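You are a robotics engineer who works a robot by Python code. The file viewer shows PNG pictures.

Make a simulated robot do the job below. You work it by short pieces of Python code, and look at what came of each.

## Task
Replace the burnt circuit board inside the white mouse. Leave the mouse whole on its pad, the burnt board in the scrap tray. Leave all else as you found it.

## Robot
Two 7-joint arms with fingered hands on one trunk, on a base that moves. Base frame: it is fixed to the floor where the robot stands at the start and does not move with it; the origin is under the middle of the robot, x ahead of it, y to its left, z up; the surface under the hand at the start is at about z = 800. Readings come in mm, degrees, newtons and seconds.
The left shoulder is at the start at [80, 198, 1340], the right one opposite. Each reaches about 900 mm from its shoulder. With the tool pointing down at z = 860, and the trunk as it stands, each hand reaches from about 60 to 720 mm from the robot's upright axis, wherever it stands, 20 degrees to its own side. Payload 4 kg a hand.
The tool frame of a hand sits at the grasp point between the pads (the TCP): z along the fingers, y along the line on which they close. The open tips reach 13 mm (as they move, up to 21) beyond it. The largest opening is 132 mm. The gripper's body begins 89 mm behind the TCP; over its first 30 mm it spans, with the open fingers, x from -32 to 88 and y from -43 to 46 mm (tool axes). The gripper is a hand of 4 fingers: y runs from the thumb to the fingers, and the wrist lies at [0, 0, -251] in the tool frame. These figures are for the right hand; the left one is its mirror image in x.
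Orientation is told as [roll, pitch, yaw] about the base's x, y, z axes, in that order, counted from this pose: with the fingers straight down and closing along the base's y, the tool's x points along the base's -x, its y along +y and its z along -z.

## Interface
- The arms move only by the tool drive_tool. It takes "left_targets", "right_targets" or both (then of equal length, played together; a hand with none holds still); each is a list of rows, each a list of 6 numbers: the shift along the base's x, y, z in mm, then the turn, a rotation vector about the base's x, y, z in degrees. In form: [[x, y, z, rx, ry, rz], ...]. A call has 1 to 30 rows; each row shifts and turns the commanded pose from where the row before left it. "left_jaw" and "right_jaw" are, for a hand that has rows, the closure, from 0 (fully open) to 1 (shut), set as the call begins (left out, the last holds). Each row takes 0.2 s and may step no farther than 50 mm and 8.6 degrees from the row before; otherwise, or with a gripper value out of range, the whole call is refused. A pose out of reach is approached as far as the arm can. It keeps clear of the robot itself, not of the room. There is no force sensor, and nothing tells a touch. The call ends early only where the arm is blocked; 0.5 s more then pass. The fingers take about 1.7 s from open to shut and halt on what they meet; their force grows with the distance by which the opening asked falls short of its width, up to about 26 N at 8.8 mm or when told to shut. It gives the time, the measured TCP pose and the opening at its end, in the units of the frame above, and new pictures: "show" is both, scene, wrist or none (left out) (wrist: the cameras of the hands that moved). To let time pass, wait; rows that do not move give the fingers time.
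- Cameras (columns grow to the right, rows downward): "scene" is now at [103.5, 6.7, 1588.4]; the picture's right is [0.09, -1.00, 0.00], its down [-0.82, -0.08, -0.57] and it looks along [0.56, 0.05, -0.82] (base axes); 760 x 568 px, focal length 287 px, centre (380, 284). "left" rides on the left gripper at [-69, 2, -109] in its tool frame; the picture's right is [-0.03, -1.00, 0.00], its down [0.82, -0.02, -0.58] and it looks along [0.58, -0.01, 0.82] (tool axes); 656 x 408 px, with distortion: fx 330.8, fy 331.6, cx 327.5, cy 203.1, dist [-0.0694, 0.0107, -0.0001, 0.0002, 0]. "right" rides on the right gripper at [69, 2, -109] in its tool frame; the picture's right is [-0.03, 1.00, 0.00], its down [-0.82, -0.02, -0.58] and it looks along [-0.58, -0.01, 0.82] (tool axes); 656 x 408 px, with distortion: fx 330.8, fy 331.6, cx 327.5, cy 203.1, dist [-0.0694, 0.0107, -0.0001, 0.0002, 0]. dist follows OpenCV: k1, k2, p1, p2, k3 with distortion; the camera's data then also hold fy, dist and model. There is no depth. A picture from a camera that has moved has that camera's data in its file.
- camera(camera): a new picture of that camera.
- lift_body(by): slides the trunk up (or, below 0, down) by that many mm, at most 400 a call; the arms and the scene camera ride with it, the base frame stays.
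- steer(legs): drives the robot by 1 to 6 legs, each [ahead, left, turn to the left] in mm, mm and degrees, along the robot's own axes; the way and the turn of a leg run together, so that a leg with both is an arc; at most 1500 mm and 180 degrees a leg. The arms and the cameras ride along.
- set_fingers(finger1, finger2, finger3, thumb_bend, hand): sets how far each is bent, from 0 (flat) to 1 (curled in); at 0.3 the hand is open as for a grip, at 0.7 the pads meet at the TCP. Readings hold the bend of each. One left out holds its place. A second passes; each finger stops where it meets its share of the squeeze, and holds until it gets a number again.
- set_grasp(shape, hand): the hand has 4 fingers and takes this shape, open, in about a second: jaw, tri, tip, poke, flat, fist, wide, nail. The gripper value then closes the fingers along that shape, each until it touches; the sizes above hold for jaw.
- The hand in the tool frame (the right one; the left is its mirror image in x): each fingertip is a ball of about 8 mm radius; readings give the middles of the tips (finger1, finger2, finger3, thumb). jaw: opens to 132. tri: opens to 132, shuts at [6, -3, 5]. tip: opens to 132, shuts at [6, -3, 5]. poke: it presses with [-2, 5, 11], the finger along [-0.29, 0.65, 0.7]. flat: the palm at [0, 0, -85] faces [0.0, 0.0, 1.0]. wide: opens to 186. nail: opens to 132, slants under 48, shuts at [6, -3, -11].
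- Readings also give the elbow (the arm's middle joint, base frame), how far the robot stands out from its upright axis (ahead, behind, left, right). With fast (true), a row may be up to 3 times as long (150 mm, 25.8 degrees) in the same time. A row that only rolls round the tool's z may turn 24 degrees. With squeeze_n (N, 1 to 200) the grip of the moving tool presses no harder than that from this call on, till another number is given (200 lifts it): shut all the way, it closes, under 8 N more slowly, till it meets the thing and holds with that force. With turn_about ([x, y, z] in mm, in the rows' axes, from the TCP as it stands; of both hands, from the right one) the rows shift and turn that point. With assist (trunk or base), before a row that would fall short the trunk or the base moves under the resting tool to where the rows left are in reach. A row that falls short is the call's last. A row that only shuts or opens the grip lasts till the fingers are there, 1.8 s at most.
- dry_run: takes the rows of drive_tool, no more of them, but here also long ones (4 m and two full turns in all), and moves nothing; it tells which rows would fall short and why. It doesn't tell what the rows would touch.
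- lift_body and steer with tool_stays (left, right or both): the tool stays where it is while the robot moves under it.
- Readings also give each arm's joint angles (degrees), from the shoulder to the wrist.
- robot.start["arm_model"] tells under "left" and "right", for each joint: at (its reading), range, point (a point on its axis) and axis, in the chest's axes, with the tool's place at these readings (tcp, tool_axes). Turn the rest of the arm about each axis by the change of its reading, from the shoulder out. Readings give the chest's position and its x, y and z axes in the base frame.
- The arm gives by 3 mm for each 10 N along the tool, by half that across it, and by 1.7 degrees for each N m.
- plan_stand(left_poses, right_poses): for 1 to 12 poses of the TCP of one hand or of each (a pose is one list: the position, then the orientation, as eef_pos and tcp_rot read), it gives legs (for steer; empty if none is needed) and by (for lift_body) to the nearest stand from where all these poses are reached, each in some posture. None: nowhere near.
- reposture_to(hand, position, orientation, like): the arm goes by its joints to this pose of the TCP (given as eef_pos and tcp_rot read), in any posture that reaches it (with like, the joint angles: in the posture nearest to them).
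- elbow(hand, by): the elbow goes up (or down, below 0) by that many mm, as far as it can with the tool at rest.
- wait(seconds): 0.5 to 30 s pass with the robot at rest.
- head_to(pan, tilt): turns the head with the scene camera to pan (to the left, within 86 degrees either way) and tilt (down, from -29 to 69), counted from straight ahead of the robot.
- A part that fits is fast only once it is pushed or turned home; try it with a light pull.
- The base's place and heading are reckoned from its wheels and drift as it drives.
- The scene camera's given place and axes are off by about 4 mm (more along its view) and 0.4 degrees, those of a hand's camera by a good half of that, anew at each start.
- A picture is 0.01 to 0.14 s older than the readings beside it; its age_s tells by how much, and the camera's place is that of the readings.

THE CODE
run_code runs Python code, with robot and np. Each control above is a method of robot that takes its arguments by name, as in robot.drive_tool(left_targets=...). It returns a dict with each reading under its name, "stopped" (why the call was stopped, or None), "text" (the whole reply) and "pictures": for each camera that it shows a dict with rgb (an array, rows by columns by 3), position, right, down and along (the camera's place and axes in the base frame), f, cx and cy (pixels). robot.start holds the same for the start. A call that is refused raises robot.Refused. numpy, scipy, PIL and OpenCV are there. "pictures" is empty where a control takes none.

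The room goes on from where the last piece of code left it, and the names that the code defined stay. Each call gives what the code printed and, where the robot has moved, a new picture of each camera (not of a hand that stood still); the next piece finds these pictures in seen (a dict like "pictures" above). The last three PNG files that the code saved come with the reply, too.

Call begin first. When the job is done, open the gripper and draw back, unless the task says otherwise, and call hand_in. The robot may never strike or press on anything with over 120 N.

Request:
begin()

```text
The code runs in /workdir/runs/start0.
t: 0.0
left_eef_pos: [362.8, 139.1, 964.1]
left_tcp_rot: [0.0, -0.1, 0.1]
left_gripper_width: 131.8
left_shape: jaw
left_bend: [0.3, 0.3, 0.3, 0.3]
left_fingertips: [[-16.9, 73.6, 5.1], [18.0, 73.9, 4.7], [17.9, -73.6, 4.9], [-18.4, -74.2, 4.9]]
left_joint angles: [-11.6, -50.4, 85.6, 80.5, 113.1, 155.9, -145.2]
left_elbow: [75.5, 198.5, 1113.7]
right_eef_pos: [369.9, -116.6, 998.4]
right_tcp_rot: [0.0, -0.1, 0.0]
right_gripper_width: 131.8
right_shape: jaw
right_bend: [0.3, 0.3, 0.3, 0.3]
right_fingertips: [[17.3, 74.1, 5.0], [-18.3, 74.1, 5.2], [-17.6, -74.5, 5.1], [18.4, -73.5, 3.8]]
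right_joint angles: [-15.4, -50.4, 94.9, 73.6, 105.8, 163.9, 31.3]
right_elbow: [93.2, -196.3, 1135.8]
trunk travel left (down, up): [-749.0, 91.0]
robot x, y, heading: [-0.9, 0.1, 0.3]
stands out: [457.0, 275.0, 287.0, 299.0]
chest position: [0.7, -0.8, 1339.3]
chest axes: [[1.0, 0.0, -0.0009], [0.0, 1.0, 0.0], [0.0009, 0.0, 1.0]]
head pan, tilt: [5.3, 55.5]
at 0 s; pictures: scene, right, left
```

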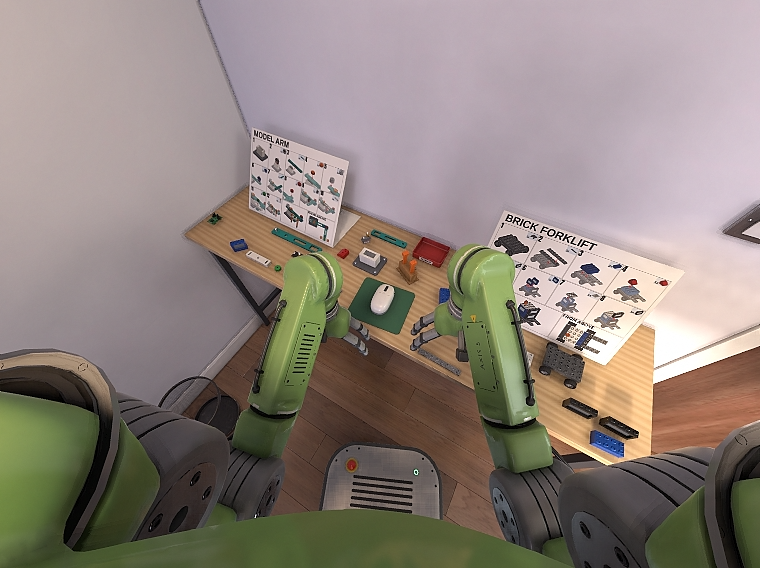

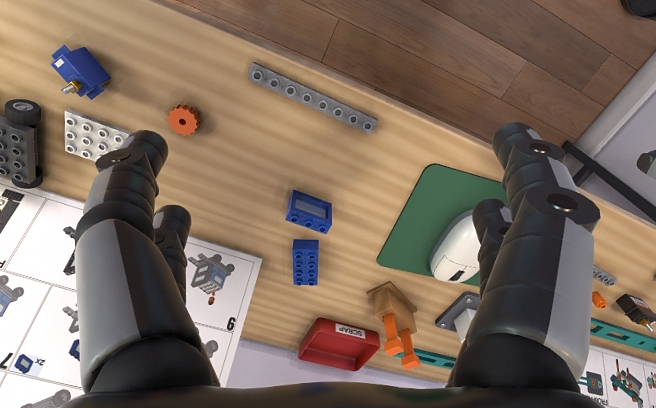

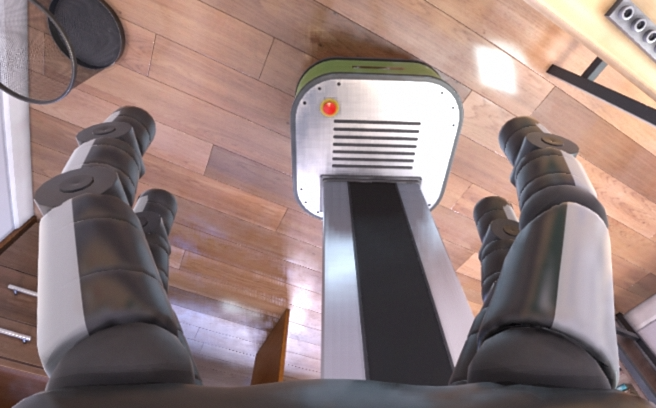

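```python
from PIL import Image
import cv2, os
print(robot.start.keys())
print(robot.start['arm_model'])
P=robot.start['pictures']
def crop(p,box,s=4,name='c.png'):
    im=Image.fromarray(p['rgb'] if isinstance(p,dict) else p).crop(box)
    im=im.resize((int(im.width*s),int(im.height*s)),Image.BICUBIC); im.save(name)
crop(P['scene'],(320,200,480,360),6,'a.png')
crop(P['right'],(280,150,560,400),4,'b.png')
for k in P: print(k,{a:b for a,b in P[k].items() if a!='rgb'})
```

```text
dict_keys(['stopped', 'text', 't', 'left_eef_pos', 'left_tcp_rot', 'left_gripper_width', 'left_shape', 'left_bend', 'left_fingertips', 'left_joint angles', 'left_elbow', 'right_eef_pos', 'right_tcp_rot', 'right_gripper_width', 'right_shape', 'right_bend', 'right_fingertips', 'right_joint angles', 'right_elbow', 'trunk travel left (down, up)', 'robot x, y, heading', 'stands out', 'chest position', 'chest axes', 'head pan, tilt', 'pictures', 'arm_model'])
{'left': {'at': [-11.63, -50.38, 85.6, 80.52, 113.15, 155.85, -145.23], 'range': [[-107.0, 107.0], [-66.0, 124.0], [-26.0, 95.0], [2.0, 147.0], [-164.0, 164.0], [-164.0, 164.0], [-172.0, 172.0]], 'point': [[78.7, 197.5, 100.3], [78.8, 197.5, 0.2], [-47.8, 223.6, -107.0], [76.0, 198.1, -223.3], [177.4, 177.2, -213.2], [360.4, 139.5, -123.0], [360.5, 139.5, -193.0]], 'axis': [[-0.0009, 0.0, 1.0], [-0.2016, -0.9795, -0.0002], [-0.2016, -0.9795, -0.0002], [-0.2016, -0.9795, -0.0002], [-0.8819, 0.1816, -0.4352], [-0.7118, 0.4939, 0.4993], [-0.0013, 0.0, 1.0]], 'slides': [False, False, False, False, False, False, False], 'tcp': [360.7, 139.6, -374.3], 'tool_axes': [[-1.0, 0.0002, -0.0012], [0.0002, 1.0, 0.0001], [0.0013, 0.0, -1.0]]}, 'right': {'at': [-15.44, -50.42, 94.92, 73.55, 105.82, 163.87, 31.27], 'range': [[-107.0, 107.0], [-66.0, 124.0], [-26.0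, 95.0], [2.0, 147.0], [-164.0, 164.0], [-164.0, 164.0], [-172.0, 172.0]], 'point': [[78.7, -197.6, 100.3], [78.8, -197.6, 0.2], [-45.9, -232.0, -106.9], [92.4, -193.8, -201.3], [191.8, -166.4, -187.1], [368.2, -117.6, -89.4], [368.3, -117.6, -159.4]], 'axis': [[0.0009, 0.0, -1.0], [0.2663, -0.9639, 0.0002], [0.2663, -0.9639, 0.0002], [0.2663, -0.9639, 0.0002], [0.8502, 0.235, 0.4711], [0.7407, 0.4495, -0.4993], [0.0011, 0.0001, -1.0]], 'slides': [False, False, False, False, False, False, False], 'tcp': [368.5, -117.6, -340.7], 'tool_axes': [[-1.0, 0.0, -0.0011], [0.0001, 1.0, 0.0001], [0.0011, 0.0001, -1.0]]}}
scene {'position': array([ 103.5,    6.7, 1588.4]), 'right': array([ 0.0929, -0.9957,  0.    ]), 'down': array([-0.8212, -0.0766, -0.5655]), 'along': array([ 0.5631,  0.0526, -0.8247]), 'f': 286.7, 'cx': 380.0, 'cy': 284.0, 'age_s': 0.043}
right {'position': array([ 301.1, -116.1, 1106.6]), 'right': array([2.620e-02, 9.997e-01, 6.000e-04]), 'down': array([ 0.8157, -0.0216,  0.578 ]), 'along': array([ 0.5778, -0.0146, -0.8161]), 'f': 330.8, 'cx': 327.5, 'cy': 203.1, 'fy': 331.6, 'dist': array([-0.0694,  0.0107, -0.0001,  0.0002,  0.    ]), 'model': 'radial', 'age_s': 0.035}
left {'position': array([ 430.8,  142.2, 1073.9]), 'right': array([ 2.460e-02, -9.997e-01,  2.000e-04]), 'down': array([-0.8159, -0.02  ,  0.5778]), 'along': array([-0.5776, -0.0144, -0.8162]), 'f': 330.8, 'cx': 327.5, 'cy': 203.1, 'fy': 331.6, 'dist': array([-0.0694,  0.0107, -0.0001,  0.0002,  0.    ]), 'model': 'radial', 'age_s': 0.032}
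at 0 s; pictures: a.png, b.png
```

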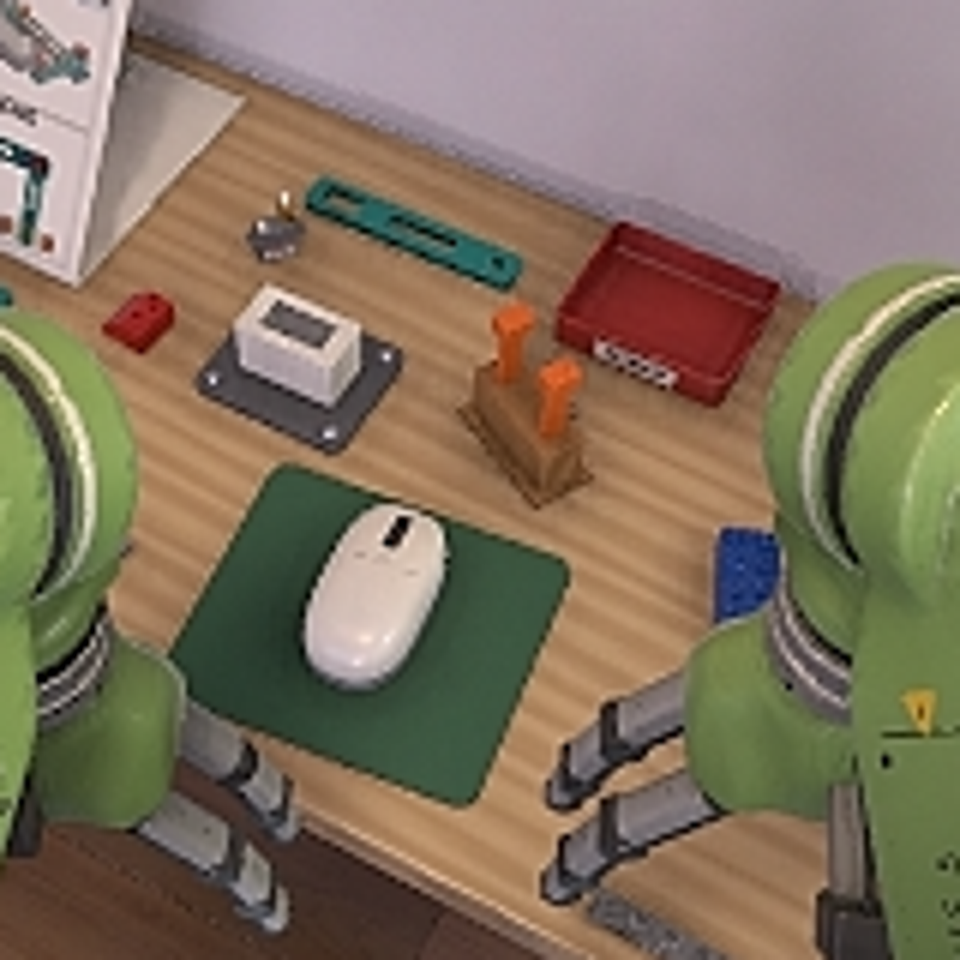

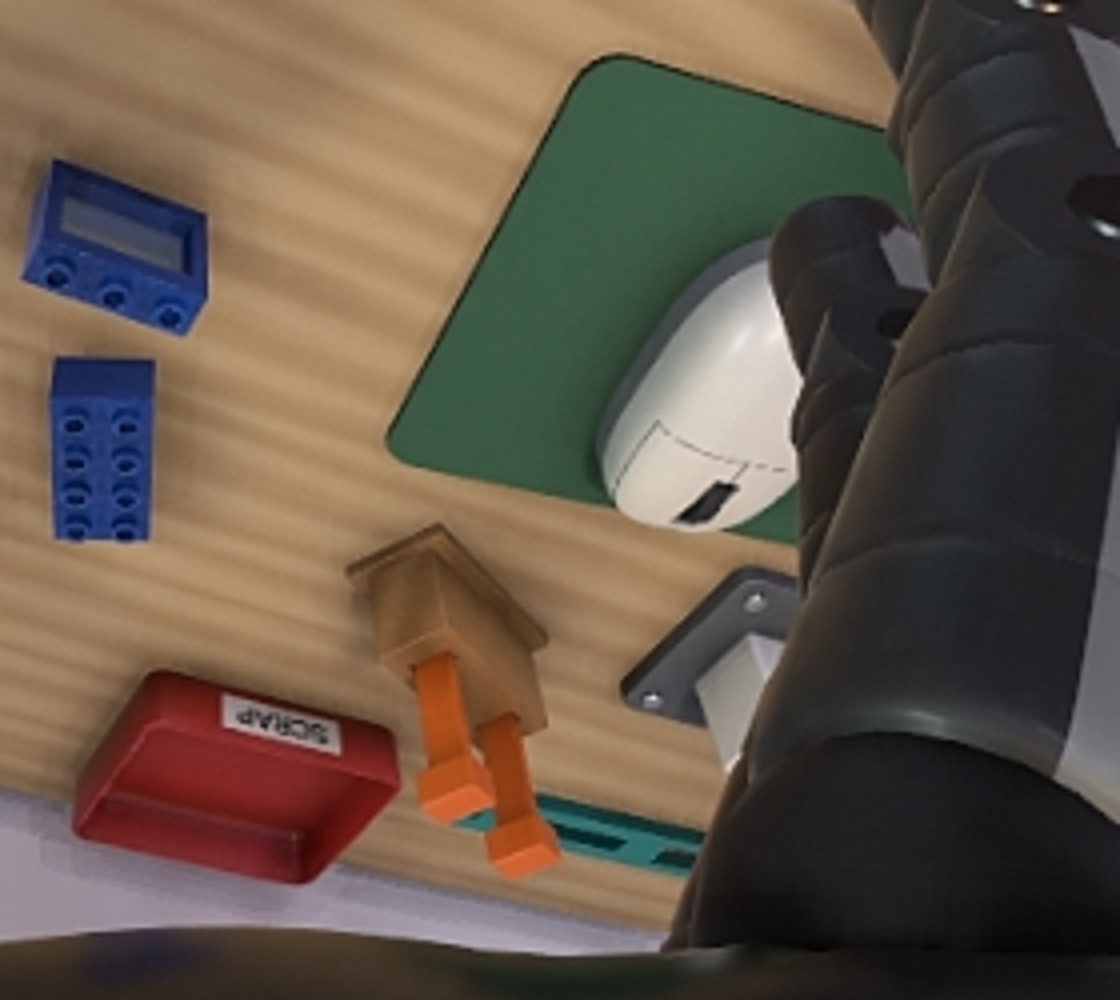

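```python
from scipy.spatial.transform import Rotation as Rot
import time
R0=np.diag([-1.,1,-1])
def rpy2R(r): return Rot.from_euler('xyz',r,degrees=True).as_matrix()@R0
def R2rpy(R): return Rot.from_matrix(R@R0).as_euler('xyz',degrees=True)
S=dict(robot.start)
def upd(r):
    global S
    for k,v in r.items():
        if k!='pictures': S[k]=v
    if r.get('stopped'): print('STOPPED:',r['stopped'])
    return r
def pose(h): return np.array(S[h+'_eef_pos'],float), rpy2R(S[h+'_tcp_rot'])
def st(hs=('left','right')):
    if isinstance(hs,str): hs=[hs]
    for h in hs: print(h,S[h+'_eef_pos'],S[h+'_tcp_rot'],'w',S[h+'_gripper_width'],'j',S[h+'_joint angles'])
def mkrows(p0,Ra,p1,Rb,step=40,astep=8,n=None):
    d=np.array(p1,float)-p0; rv=Rot.from_matrix(Rb@Ra.T).as_rotvec(degrees=True)
    if n is None: n=max(1,int(np.ceil(np.linalg.norm(d)/step)),int(np.ceil(np.linalg.norm(rv)/astep)))
    return [list(map(float,np.r_[d/n,rv/n]))]*n
def move(h,p=None,rpy=None,R=None,step=40,astep=8,jaw=None,show=None,dry=False,**kw):
    p0,Ra=pose(h)
    if p is None: p=p0
    Rb=R if R is not None else (rpy2R(rpy) if rpy is not None else Ra)
    rows=mkrows(p0,Ra,p,Rb,step,astep)
    if dry:
        r=robot.dry_run(**{h+'_targets':rows}); print(r['text']); return r
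    r=None
    for i in range(0,len(rows),30):
        a={h+'_targets':rows[i:i+30]}
        if jaw is not None: a[h+'_jaw']=jaw
        if show: a['show']=show
        r=upd(robot.drive_tool(**a,**kw))
        if r.get('stopped'): break
    return r
def rel(h,d=(0,0,0),rv=(0,0,0),n=1,jaw=None,**kw):
    row=list(map(float,np.r_[np.array(d,float)/n,np.array(rv,float)/n]))
    a={h+'_targets':[row]*n}
    if jaw is not None: a[h+'_jaw']=jaw
    return upd(robot.drive_tool(**a,**kw))
def cam(c):
    r=robot.camera(camera=c); upd(r); return r['pictures'][c]
def ray(p,u,v):
    if 'dist' in p:
        K=np.array([[p['f'],0,p['cx']],[0,p['fy'],p['cy']],[0,0,1]])
        x,y=cv2.undistortPoints(np.array([[[u,v]]],float),K,np.array(p['dist'],float))[0,0]
    else: x,y=(u-p['cx'])/p['f'],(v-p['cy'])/p['f']
    d=x*np.array(p['right'])+y*np.array(p['down'])+np.array(p['along'])
    return np.array(p['position'],float),d/np.linalg.norm(d)
def onz(p,u,v,z=800):
    o,d=ray(p,u,v); return o+d*(z-o[2])/d[2]
def proj(p,X):
    X=np.atleast_2d(np.array(X,float))-p['position']
    x=X@p['right']/(X@p['along']); y=X@p['down']/(X@p['along'])
    if 'dist' in p:
        k1,k2,p1,p2,k3=p['dist']; r2=x*x+y*y; s=1+k1*r2+k2*r2*r2
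        x,y=x*s+2*p1*x*y+p2*(r2+2*x*x),y*s+p1*(r2+2*y*y)+2*p2*x*y
        return np.c_[p['cx']+p['f']*x,p['cy']+p['fy']*y]
    return np.c_[p['cx']+p['f']*x,p['cy']+p['f']*y]
def tri(obs):
    A=np.zeros((3,3));b=np.zeros(3)
    for p,u,v in obs:
        o,d=ray(p,u,v); M=np.eye(3)-np.outer(d,d); A+=M; b+=M@o
    X=np.linalg.solve(A,b)
    return X,[np.round(proj(p,X)[0]-[u,v],1).tolist() for p,u,v in obs]
np.set_printoptions(precision=1,suppress=True)
s=P['scene']
for n,(u,v) in dict(mouse=(383,300),tray=(431,252),stand=(408,272),c1=(184,235),c2=(250,186),c3=(653,330),c4=(650,470)).items(): print(n,onz(s,u,v))
r=upd(robot.drive_tool(left_targets=[[-12,35,12,0,0,0]]*8,right_targets=[[-12,-35,8,0,0,0]]*8))
st(); print(r['text'])
```

```text
mouse [580.7  41.6 800. ]
tray [ 798.4 -113.4  800. ]
stand [700.5 -34.1 800. ]
c1 [796.5 815.  800. ]
c2 [1104.5  668.8  800. ]
c3 [ 551.2 -775.1  800. ]
c4 [ 181.5 -611.8  800. ]
left [348.9, 176.4, 977.2] [-0.2, -0.1, 0.0] w 131.8 j [-4.4, -57.7, 90.5, 83.0, 113.5, 155.7, -152.3]
right [364.2, -134.2, 999.6] [0.1, -0.5, 0.1] w 131.8 j [-12.3, -53.9, 95.3, 77.0, 106.6, 163.1, 29.0]
t: 0.7
left_eef_pos: [348.9, 176.4, 977.2]
left_tcp_rot: [-0.2, -0.1, 0.0]
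left_gripper_width: 131.8
left_shape: jaw
left_bend: [0.3, 0.3, 0.3, 0.3]
left_fingertips: [[-16.9, 73.6, 5.1], [18.0, 73.9, 4.7], [17.9, -73.6, 4.9], [-18.4, -74.2, 4.9]]
left_joint angles: [-4.4, -57.7, 90.5, 83.0, 113.5, 155.7, -152.3]
left_elbow: [60.5, 199.7, 1126.7]
right_eef_pos: [364.2, -134.2, 999.6]
right_tcp_rot: [0.1, -0.5, 0.1]
right_gripper_width: 131.8
right_shape: jaw
right_bend: [0.3, 0.3, 0.3, 0.3]
right_fingertips: [[17.3, 74.1, 5.0], [-18.3, 74.1, 5.2], [-17.6, -74.5, 5.1], [18.4, -73.5, 3.8]]
right_joint angles: [-12.3, -53.9, 95.3, 77.0, 106.6, 163.1, 29.0]
right_elbow: [83.8, -196.0, 1139.1]
right hand out of reach, approached as far as the arm can: row 1 (row 1: joint 3, 6 at its end (1 is at the shoulder); short by 20.0 mm and 0.0 degrees)
left joints allow a turn about the tool's z of: [20.0, -330.0]
right joints allow a turn about the tool's z of: [140.0, -200.0]
trunk travel left (down, up): [-749.0, 91.0]
robot x, y, heading: [-0.9, 0.1, 0.3]
stands out: [443.0, 275.0, 275.0, 290.0]
chest position: [-1.0, 0.1, 1339.6]
chest axes: [[1.0, -0.0001, 0.0004], [0.0001, 1.0, -0.0002], [-0.0004, 0.0002, 1.0]]
head pan, tilt: [5.3, 55.5]
at 1 s; pictures: scene, right, left
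```

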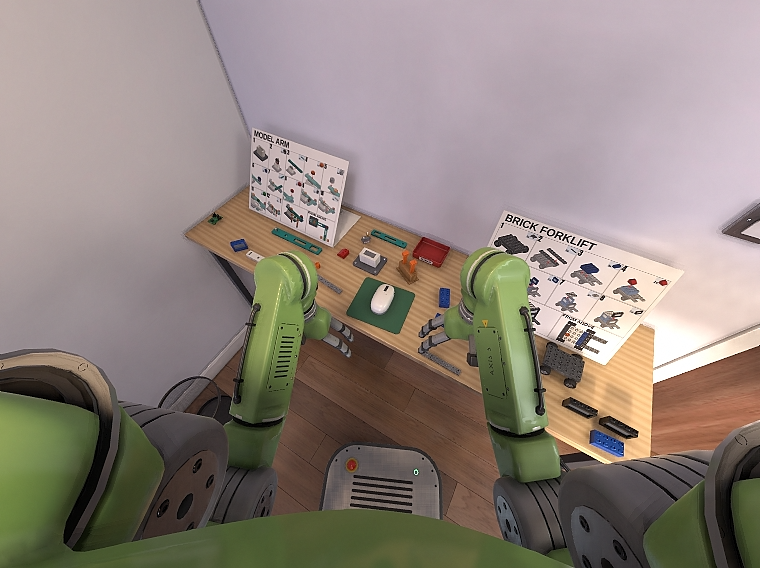

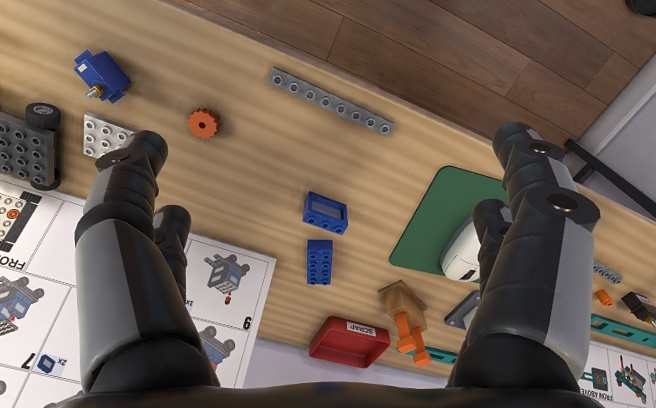

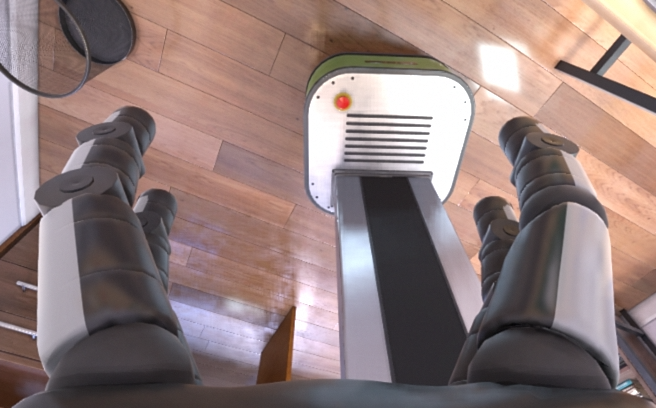

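```python
crop(seen['scene'],(175,180,365,320),6,'a.png')
r=upd(robot.head_to(pan=60,tilt=35)); Image.fromarray(r['pictures']['scene']['rgb']).save('b.png')
r=upd(robot.head_to(pan=-60,tilt=35)); Image.fromarray(r['pictures']['scene']['rgb']).save('c.png')
r=upd(robot.head_to(pan=30,tilt=42))
```

```text
at 7 s; pictures: scene, a.png, b.png, c.png
```

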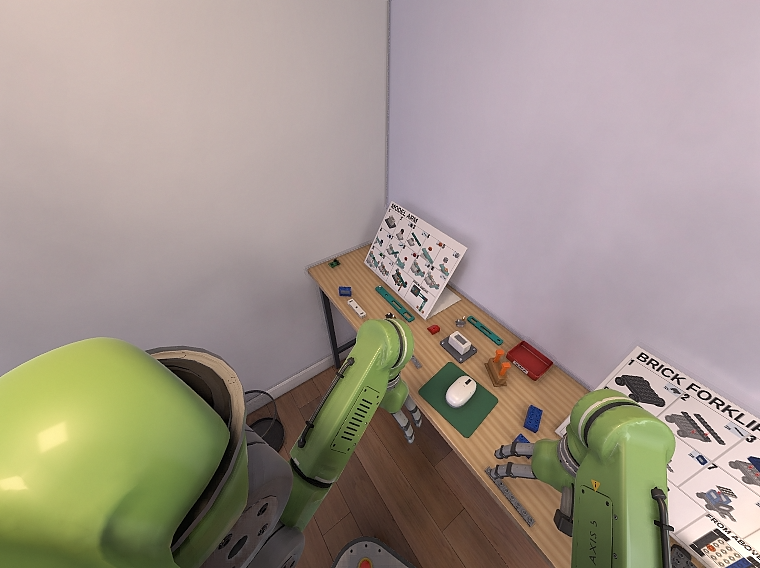

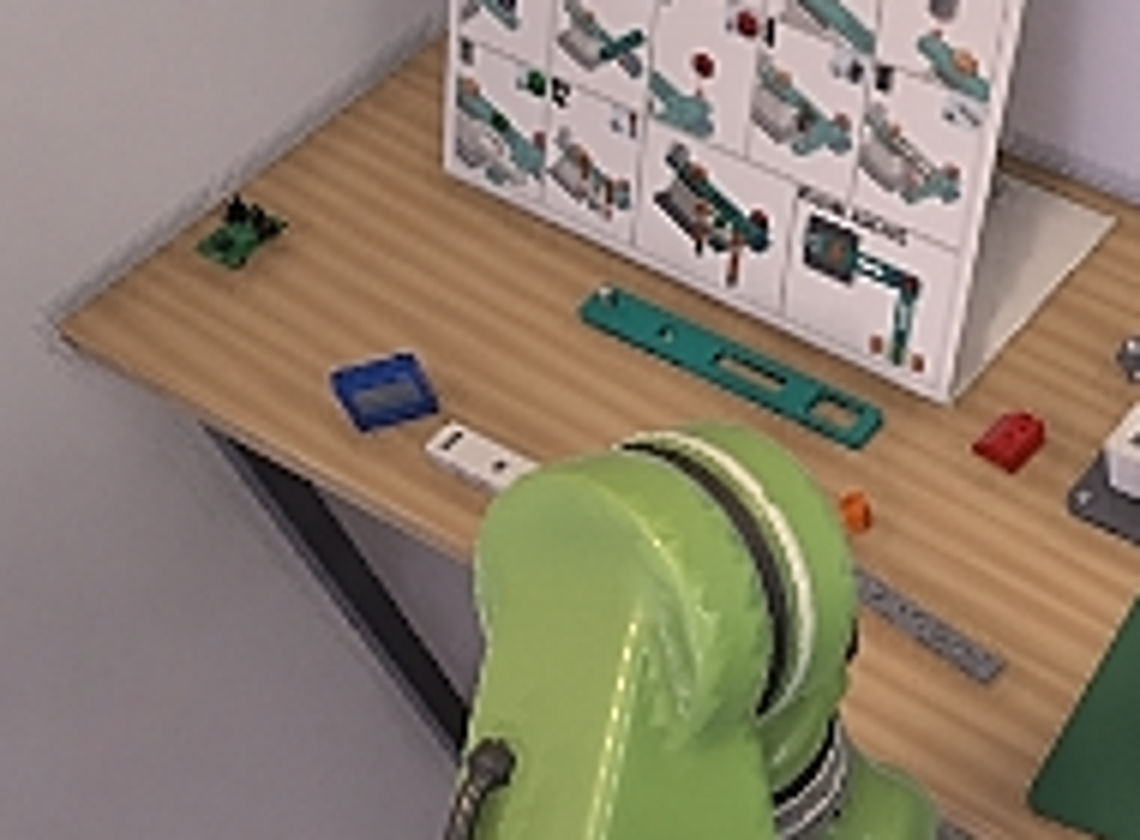

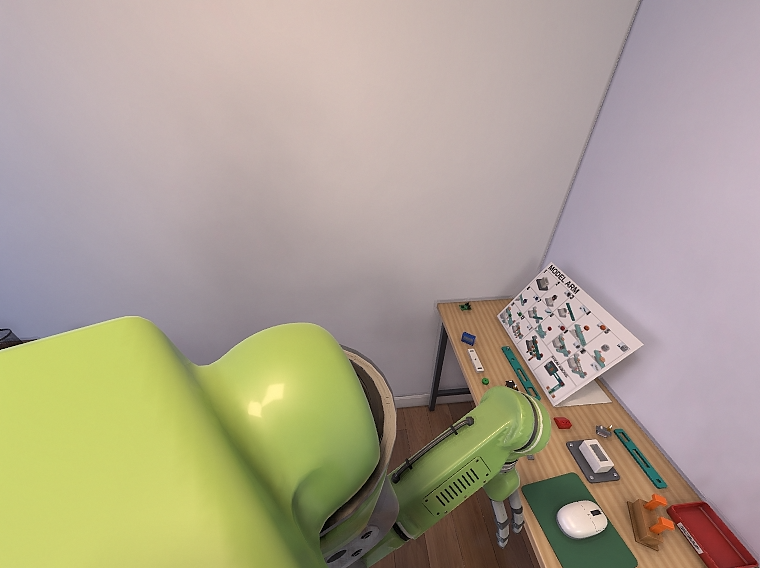

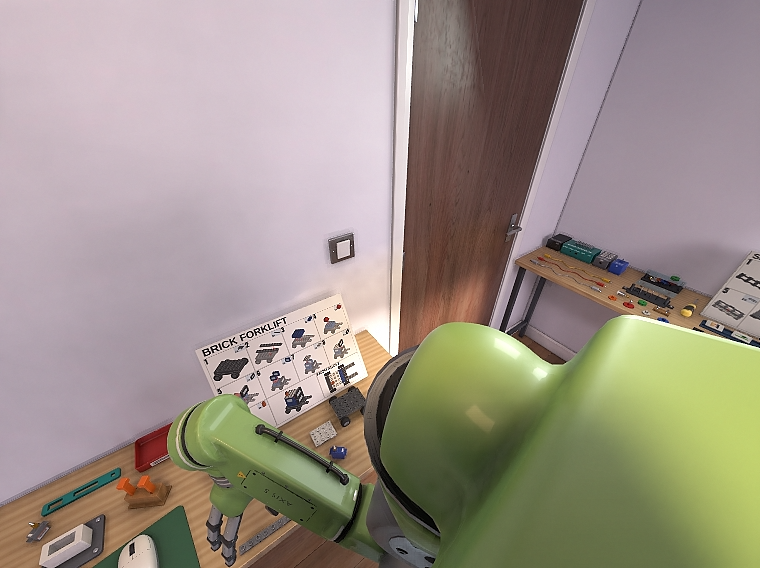

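```python
r=upd(robot.lift_body(by=60))
r=upd(robot.steer(legs=[[0,0,-23.6],[80,267,0]]))
print(r['text'])
r=upd(robot.head_to(pan=0,tilt=58))
crop(r['pictures']['scene'],(280,160,480,360),5,'a.png')
```

```text
t: 11.5
left_eef_pos: [575.2, 223.1, 1037.7]
left_tcp_rot: [0.1, 0.0, -24.4]
left_gripper_width: 131.8
left_shape: jaw
left_bend: [0.3, 0.3, 0.3, 0.3]
left_fingertips: [[-16.9, 73.6, 5.1], [18.0, 73.9, 4.7], [17.9, -73.6, 4.9], [-18.4, -74.2, 4.9]]
left_joint angles: [-4.6, -58.3, 91.6, 82.4, 113.0, 156.0, -152.4]
left_elbow: [321.1, 369.8, 1187.0]
right_eef_pos: [459.4, -64.3, 1060.6]
right_tcp_rot: [0.1, -0.4, -24.4]
right_gripper_width: 131.8
right_shape: jaw
right_bend: [0.3, 0.3, 0.3, 0.3]
right_fingertips: [[17.3, 74.1, 5.0], [-18.3, 74.1, 5.2], [-17.6, -74.5, 5.1], [18.4, -73.5, 3.8]]
right_joint angles: [-12.4, -54.0, 96.0, 76.6, 105.4, 164.2, 27.8]
right_elbow: [178.0, -0.9, 1196.6]
trunk travel left (down, up): [-806.0, 34.0]
robot x, y, heading: [185.7, 214.0, -24.4]
stands out: [444.0, 275.0, 275.0, 294.0]
chest position: [183.8, 206.8, 1396.4]
chest axes: [[0.9109, -0.4126, 0.0], [0.4126, 0.9109, 0.0029], [-0.0012, -0.0027, 1.0]]
head pan, tilt: [29.9, 42.1]
at 13 s; pictures: scene, right, left, a.png
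```

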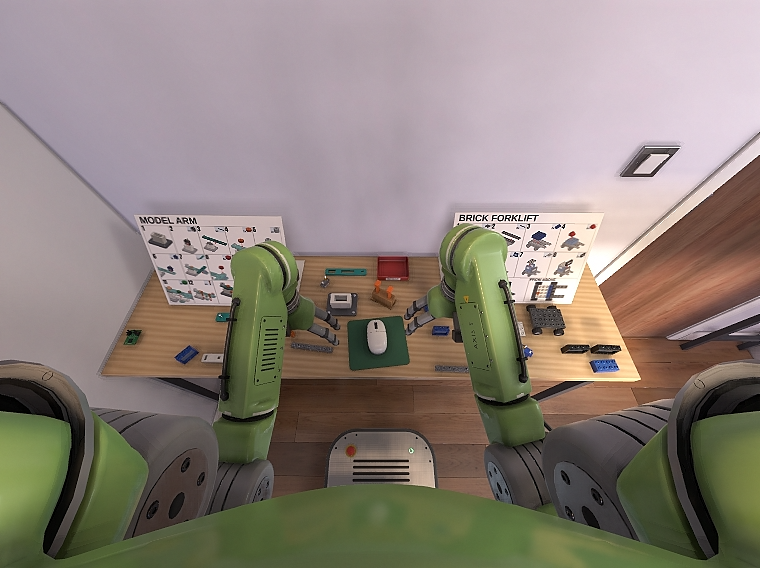

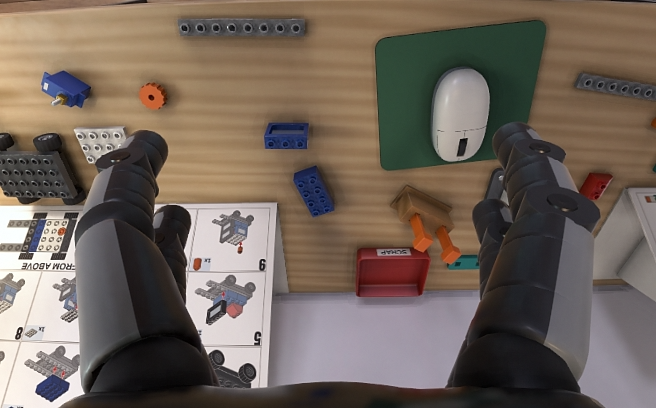

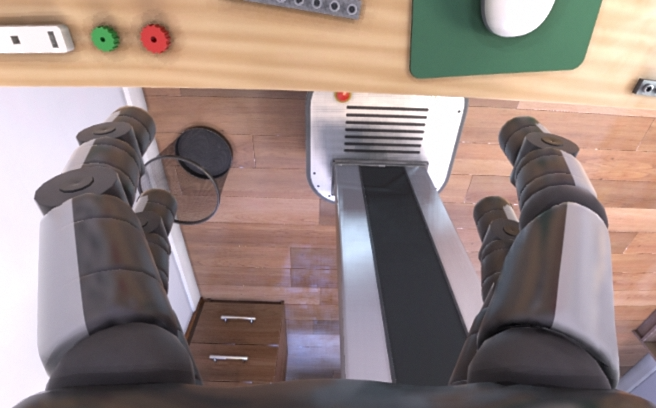

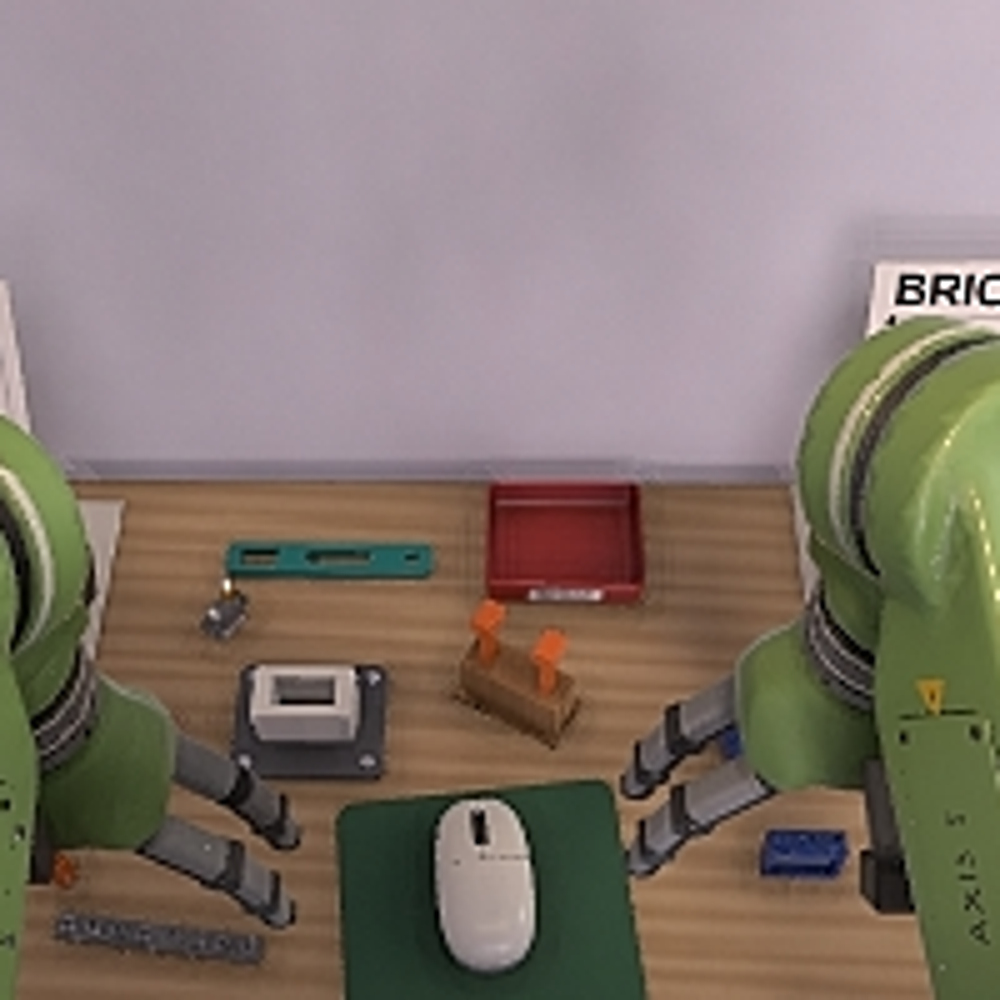

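```python
s=seen['scene']
a=onz(s,99,374);b=onz(s,641,380);print(a,b,np.degrees(np.arctan2(*(a-b)[:2])))
TH=-23.7
Q=Rot.from_euler('z',TH,degrees=True).as_matrix()   # desk->base
def D(p):
    q=dict(p)
    if q.get('D'): return q
    for k in ('position','right','down','along'): q[k]=Q.T@np.array(p[k],float)
    q['D']=True
    return q
def pose(h): return Q.T@np.array(S[h+'_eef_pos'],float), Q.T@rpy2R(S[h+'_tcp_rot'])
def st(hs=('left','right')):
    if isinstance(hs,str): hs=[hs]
    for h in hs:
        p,R=pose(h); print(h,p,R2rpy(R),'w',S[h+'_gripper_width'],'j',S[h+'_joint angles'])
def toB(rows): return [list(map(float,np.r_[Q@np.array(r[:3]),Q@np.array(r[3:])])) for r in rows]
def drive(h,rows,jaw=None,**kw):
    rows=toB(rows); r=None
    for i in range(0,len(rows),30):
        a={h+'_targets':rows[i:i+30]}
        if jaw is not None: a[h+'_jaw']=jaw
        r=upd(robot.drive_tool(**a,**kw))
        for l in r['text'].split('\n'):
            if 'reach' in l or 'block' in l or 'short' in l: print('!!',l)
        if r.get('stopped') or 'out of reach' in r['text']: break
    return r
def move(h,p=None,rpy=None,R=None,step=40,astep=8,jaw=None,dry=False,**kw):
    p0,Ra=pose(h)
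    if p is None: p=p0
    Rb=R if R is not None else (rpy2R(rpy) if rpy is not None else Ra)
    rows=mkrows(p0,Ra,p,Rb,step,astep)
    if dry:
        r=robot.dry_run(**{h+'_targets':toB(rows)}); print(r['text']); return r
    return drive(h,rows,jaw,**kw)
def rel(h,d=(0,0,0),rv=(0,0,0),n=1,jaw=None,**kw):
    return drive(h,[np.r_[np.array(d,float)/n,np.array(rv,float)/n]]*n,jaw,**kw)
def cam(c):
    r=robot.camera(camera=c); upd(r); return D(r['pictures'][c])
def base():
    x,y,hd=S['robot x, y, heading']; p=Q.T@np.array([x,y,0]); return p[0],p[1],hd-TH
s=D(s); rr=D(seen['right'])
print(base()); st()
print('mouse wheel',tri([(s,376,325),(rr,463,147)]))
print('pad corner FR',tri([(s,402,316),(rr,381,169)]))
print('pad corner NR',tri([(s,409.5,364.5),(rr,376,38)]))
print('tool1',tri([(s,377.5,283),(rr,451,256)]),'tool2',tri([(s,390,288.5),(rr,423,245)]))
print('board',onz(s,133,337), 'edge',onz(s,99,374),onz(s,641,380),onz(s,380,256))
```

```text
[811.1 821.3 800. ] [ 152.6 -594.5  800. ] 24.940242590948557
(np.float64(84.2160286014517), np.float64(270.89721395134256), -0.6999999999999993)
left [ 437.1  439.1 1036.6] [ 0.   0.1 -0.7] w 131.8 j [-4.6, -58.3, 91.6, 82.4, 113.0, 156.0, -152.4]
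right [ 446.8  128.4 1060.2] [-0.  -0.3 -0.7] w 131.8 j [-12.4, -54.0, 96.0, 76.7, 105.4, 164.2, 27.8]
mouse wheel (array([542. , 274.8, 838.4]), [[0.1, -0.5], [0.3, -1.3]])
pad corner FR (array([587.2, 191. , 804.2]), [[0.1, -0.3], [0.3, -0.9]])
pad corner NR (array([435. , 177.7, 793.1]), [[-0.5, -0.9], [-1.3, -2.6]])
tool1 (array([661.5, 268.7, 886.9]), [[0.2, -0.3], [0.5, -0.8]]) tool2 (array([638.2, 230.7, 891.3]), [[0.2, -0.2], [0.5, -0.7]])
board [ 525.2 1030.   800. ] edge [ 412.5 1078.1  800. ] [ 378.7 -483.   800. ] [832.4 259.7 800. ]
at 13 s; pictures: none, as the robot has not moved
```

```python
from scipy.optimize import least_squares
AM=robot.start['arm_model']
def fk_chest(h,q,full=False):
    m=AM[h]; R=np.eye(3); t=np.zeros(3); pts=[]
    for i in range(7):
        ax=np.array(m['axis'][i]); ax=ax/np.linalg.norm(ax); pt=np.array(m['point'][i])
        pts.append(R@pt+t)
        Ri=Rot.from_rotvec(ax*np.radians(q[i]-m['at'][i])).as_matrix()
        t=R@(pt-Ri@pt)+t; R=R@Ri
    p=R@np.array(m['tcp'])+t; Rt=R@np.array(m['tool_axes']).T
    return (p,Rt,np.array(pts)) if full else (p,Rt)
def chest():
    return Q.T@np.array(S['chest position']), Q.T@np.array(S['chest axes']).T
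def fk(h,q,ch=None):
    c,C=ch or chest(); p,R,pts=fk_chest(h,q,True); return c+C@p,C@R,c+pts@C.T
def ik(h,p,R,q0=None,ch=None):
    rg=np.array(AM[h]['range']); q0=np.array(S[h+'_joint angles'] if q0 is None else q0,float)
    q0=np.clip(q0,rg[:,0]+1.1,rg[:,1]-1.1)
    def f(q):
        a,b,_=fk(h,q,ch); return np.r_[a-p,3*Rot.from_matrix(b@R.T).as_rotvec(degrees=True),0.003*(q-q0)]
    s=least_squares(f,q0,bounds=(rg[:,0]+1,rg[:,1]-1),max_nfev=60)
    return s.x,np.linalg.norm(s.fun[:6])
for h in ('left','right'):
    a,b,_=fk(h,S[h+'_joint angles']); print(a,R2rpy(b))
move('left',[420,500,1000],[0,0,0])
move('right',[470,200,985],[0,0,0])
move('right',[480,272,900],[0,0,0])
st()
p=cam('right'); crop(p,(200,30,460,260),4,'a.png'); V=[p]
```

```text
[ 436.7  439.6 1036.5] [ 0.   0.1 -0.7]
[ 448.4  128.  1061. ] [ 0.  -0.6 -0.6]
!! left hand out of reach, approached as far as the arm can: row 2 (row 2: the arm would meet the robot's body; short by 15.0 mm and 0.0 degrees)
left [ 423.5  487.9 1008.5] [ 0.   0.1 -0.1] w 131.8 j [5.7, -60.9, 87.7, 87.1, 117.3, 151.1, -157.9]
right [479.6 272.5 897.9] [0.  0.2 0.2] w 131.8 j [-33.2, -21.2, 58.5, 65.9, 133.2, 129.8, 75.5]
at 17 s; pictures: scene, right, left, a.png
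```

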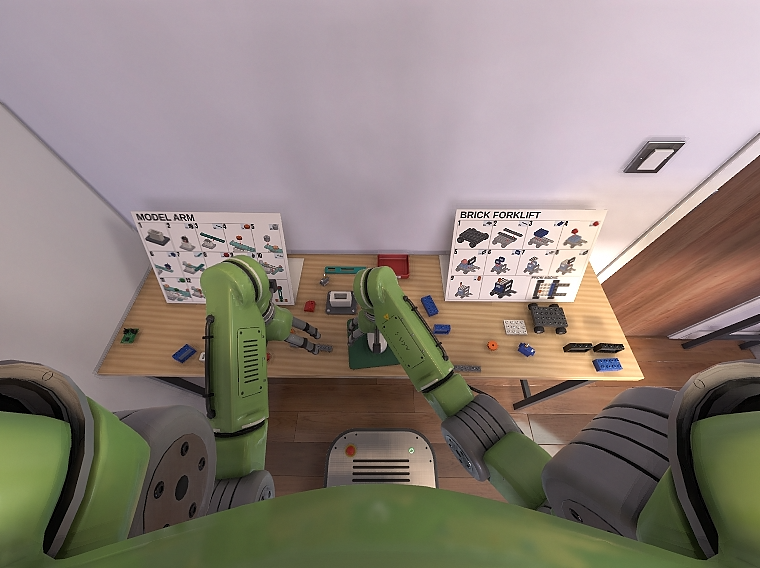

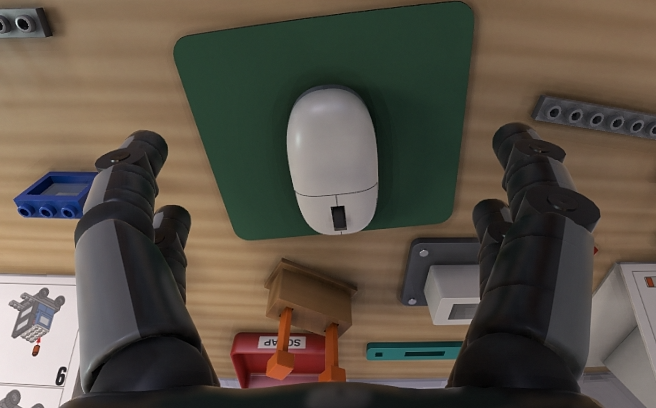

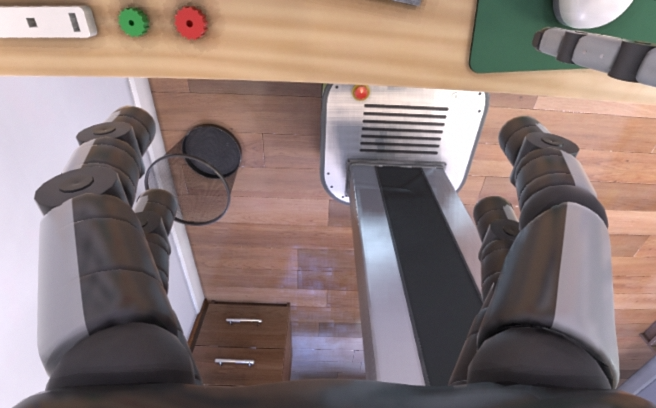

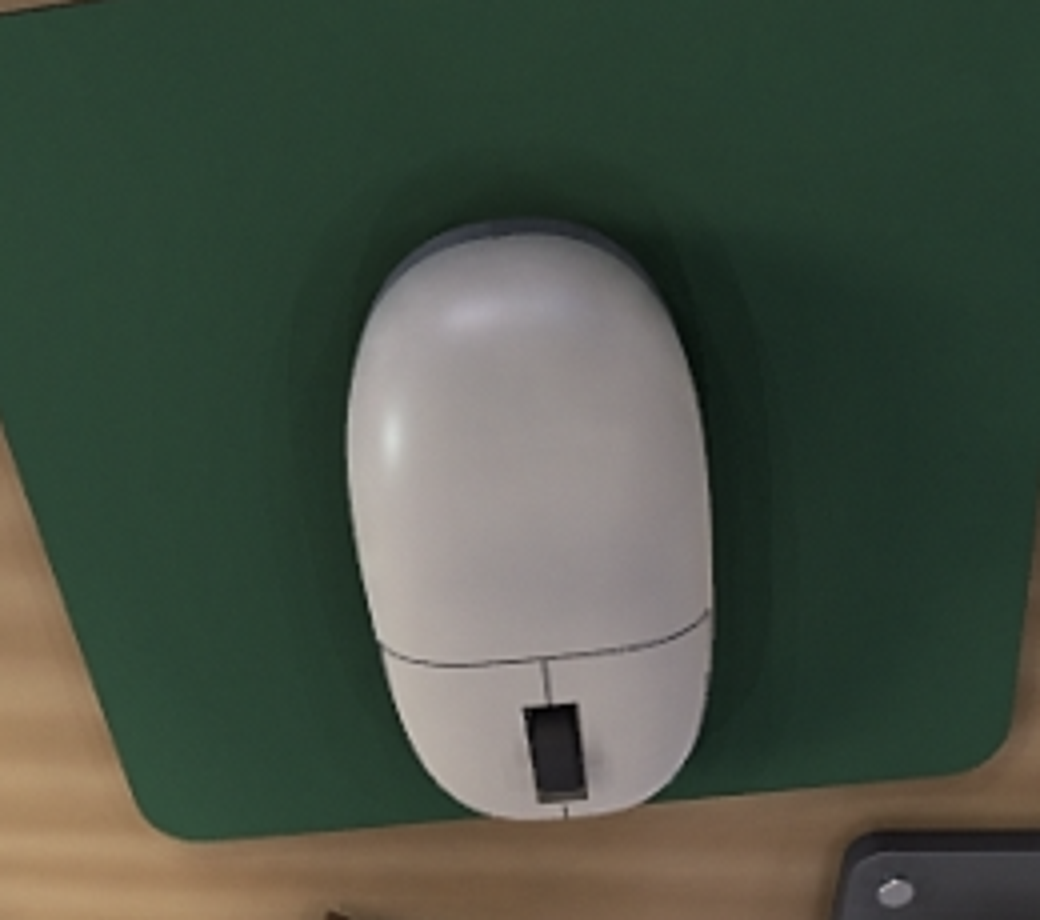

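```python
CAM={'right':np.array([69,2,-109.]),'left':np.array([-69,2,-109.])}
def Rt(yaw,tilt,h='right'):
    # yaw, then tilt the fingers towards the camera's look direction
    sg=-1 if h=='right' else 1
    return Rot.from_euler('z',yaw,degrees=True).as_matrix()@Rot.from_euler('y',sg*tilt,degrees=True).as_matrix()@R0
def lookpose(h,T,yaw,tilt,dist):
    R=Rt(yaw,tilt,h); al=R@np.array([-0.58 if h=='right' else 0.58,-0.01,0.82])
    c=np.array(T)-al*dist
    return c-R@CAM[h],R
for yaw,tilt in [(0,25),(45,25),(90,25),(135,20),(180,0),(-45,20),(-90,20)]:
    p,R=lookpose('right',[510,272,835],yaw,tilt,190); q,e=ik('right',p,R); print(yaw,tilt,p,q,round(e,1))
p,R=lookpose('right',[470,272,840],0,20,170); move('right',p,R=R); st('right')
v=cam('right'); V.append(v); crop(v,(200,90,460,330),4,'a.png')
```

```text
0 25 [452.9 271.9 860. ] [-48.6 -36.1  46.1  86.5 132.7  95.3 109.8] 0.0
45 25 [469.7 231.5 860. ] [-21.3 -31.3  28.3 102.8 163.   91.9  38. ] 0.0
90 25 [510.1 214.9 860. ] [ -7.1  -6.4  15.2  93.7 163.  122.2 -31. ] 0.0
135 20 [548.8 233.4 864.9] [-13.7  -0.8  53.4  36.3 154.2 123.4 -73.6] 0.0
180 0 [551.2 272.1 881.8] [-28.3 -10.1  66.9  35.5 143.1 112.7 -99.3] 0.0
-45 20 [471.2 310.6 864.9] [-51.4 -12.1  43.4  66.6 117.  123.3 139.9] 0.0
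-90 20 [509.9 326.7 864.9] [-45.4  14.4  27.5  51.2 114.1 136.2 171. ] 0.0
right [430.4 271.2 860.8] [  0.4 -20.3  -0.1] w 131.8 j [-48.6, -38.0, 48.4, 86.4, 134.4, 99.7, 107.4]
at 18 s; pictures: scene, right, a.png
```

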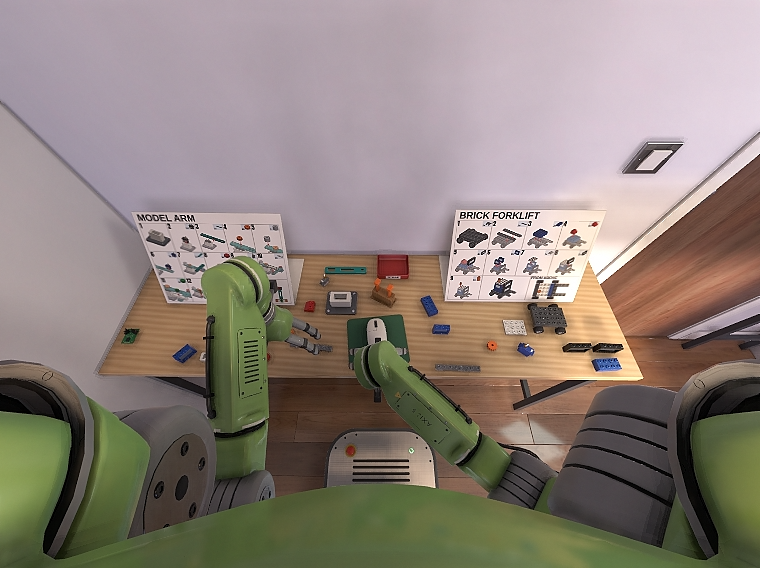

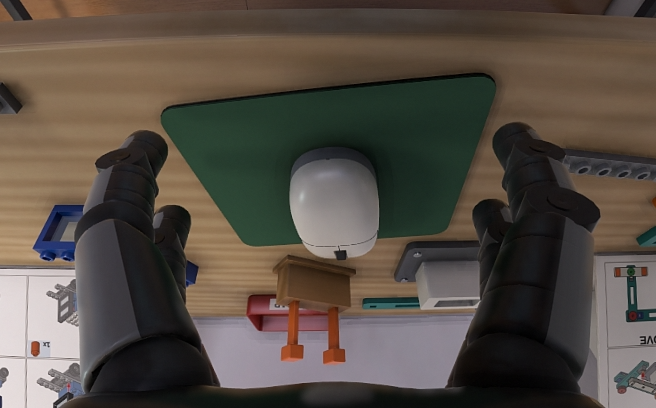

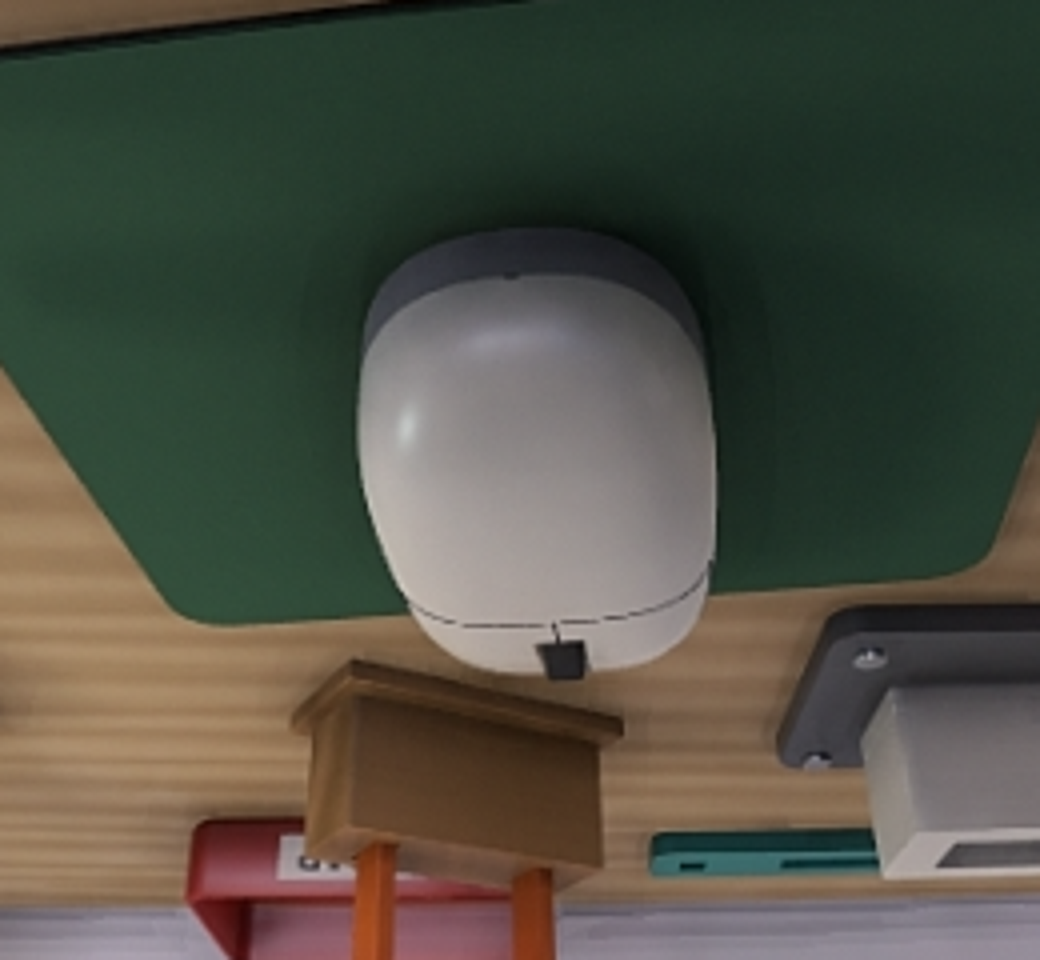

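```python
move('right',[440,250,900],R=Rt(20,15))
p,R=lookpose('right',[505,255,835],80,22,185); move('right',p+[0,0,30],R=R); move('right',p,R=R); st('right')
v=cam('right'); V.append(v); 
def cropr(p,box,s=4,name='a.png',gain=1.0):
    im=Image.fromarray(np.clip(p['rgb']*gain,0,255).astype(np.uint8)).crop(box)
    im=im.resize((int(im.width*s),int(im.height*s)),Image.BICUBIC).rotate(180); im.save(name)
cropr(v,(190,110,480,300),4,'a.png',1.4)
```

```text
right [496.2 202.7 860.1] [  0.1 -22.1  80.1] w 131.8 j [-8.1, -29.5, 50.6, 77.6, 164.6, 111.8, -17.1]
at 22 s; pictures: scene, right, a.png
```

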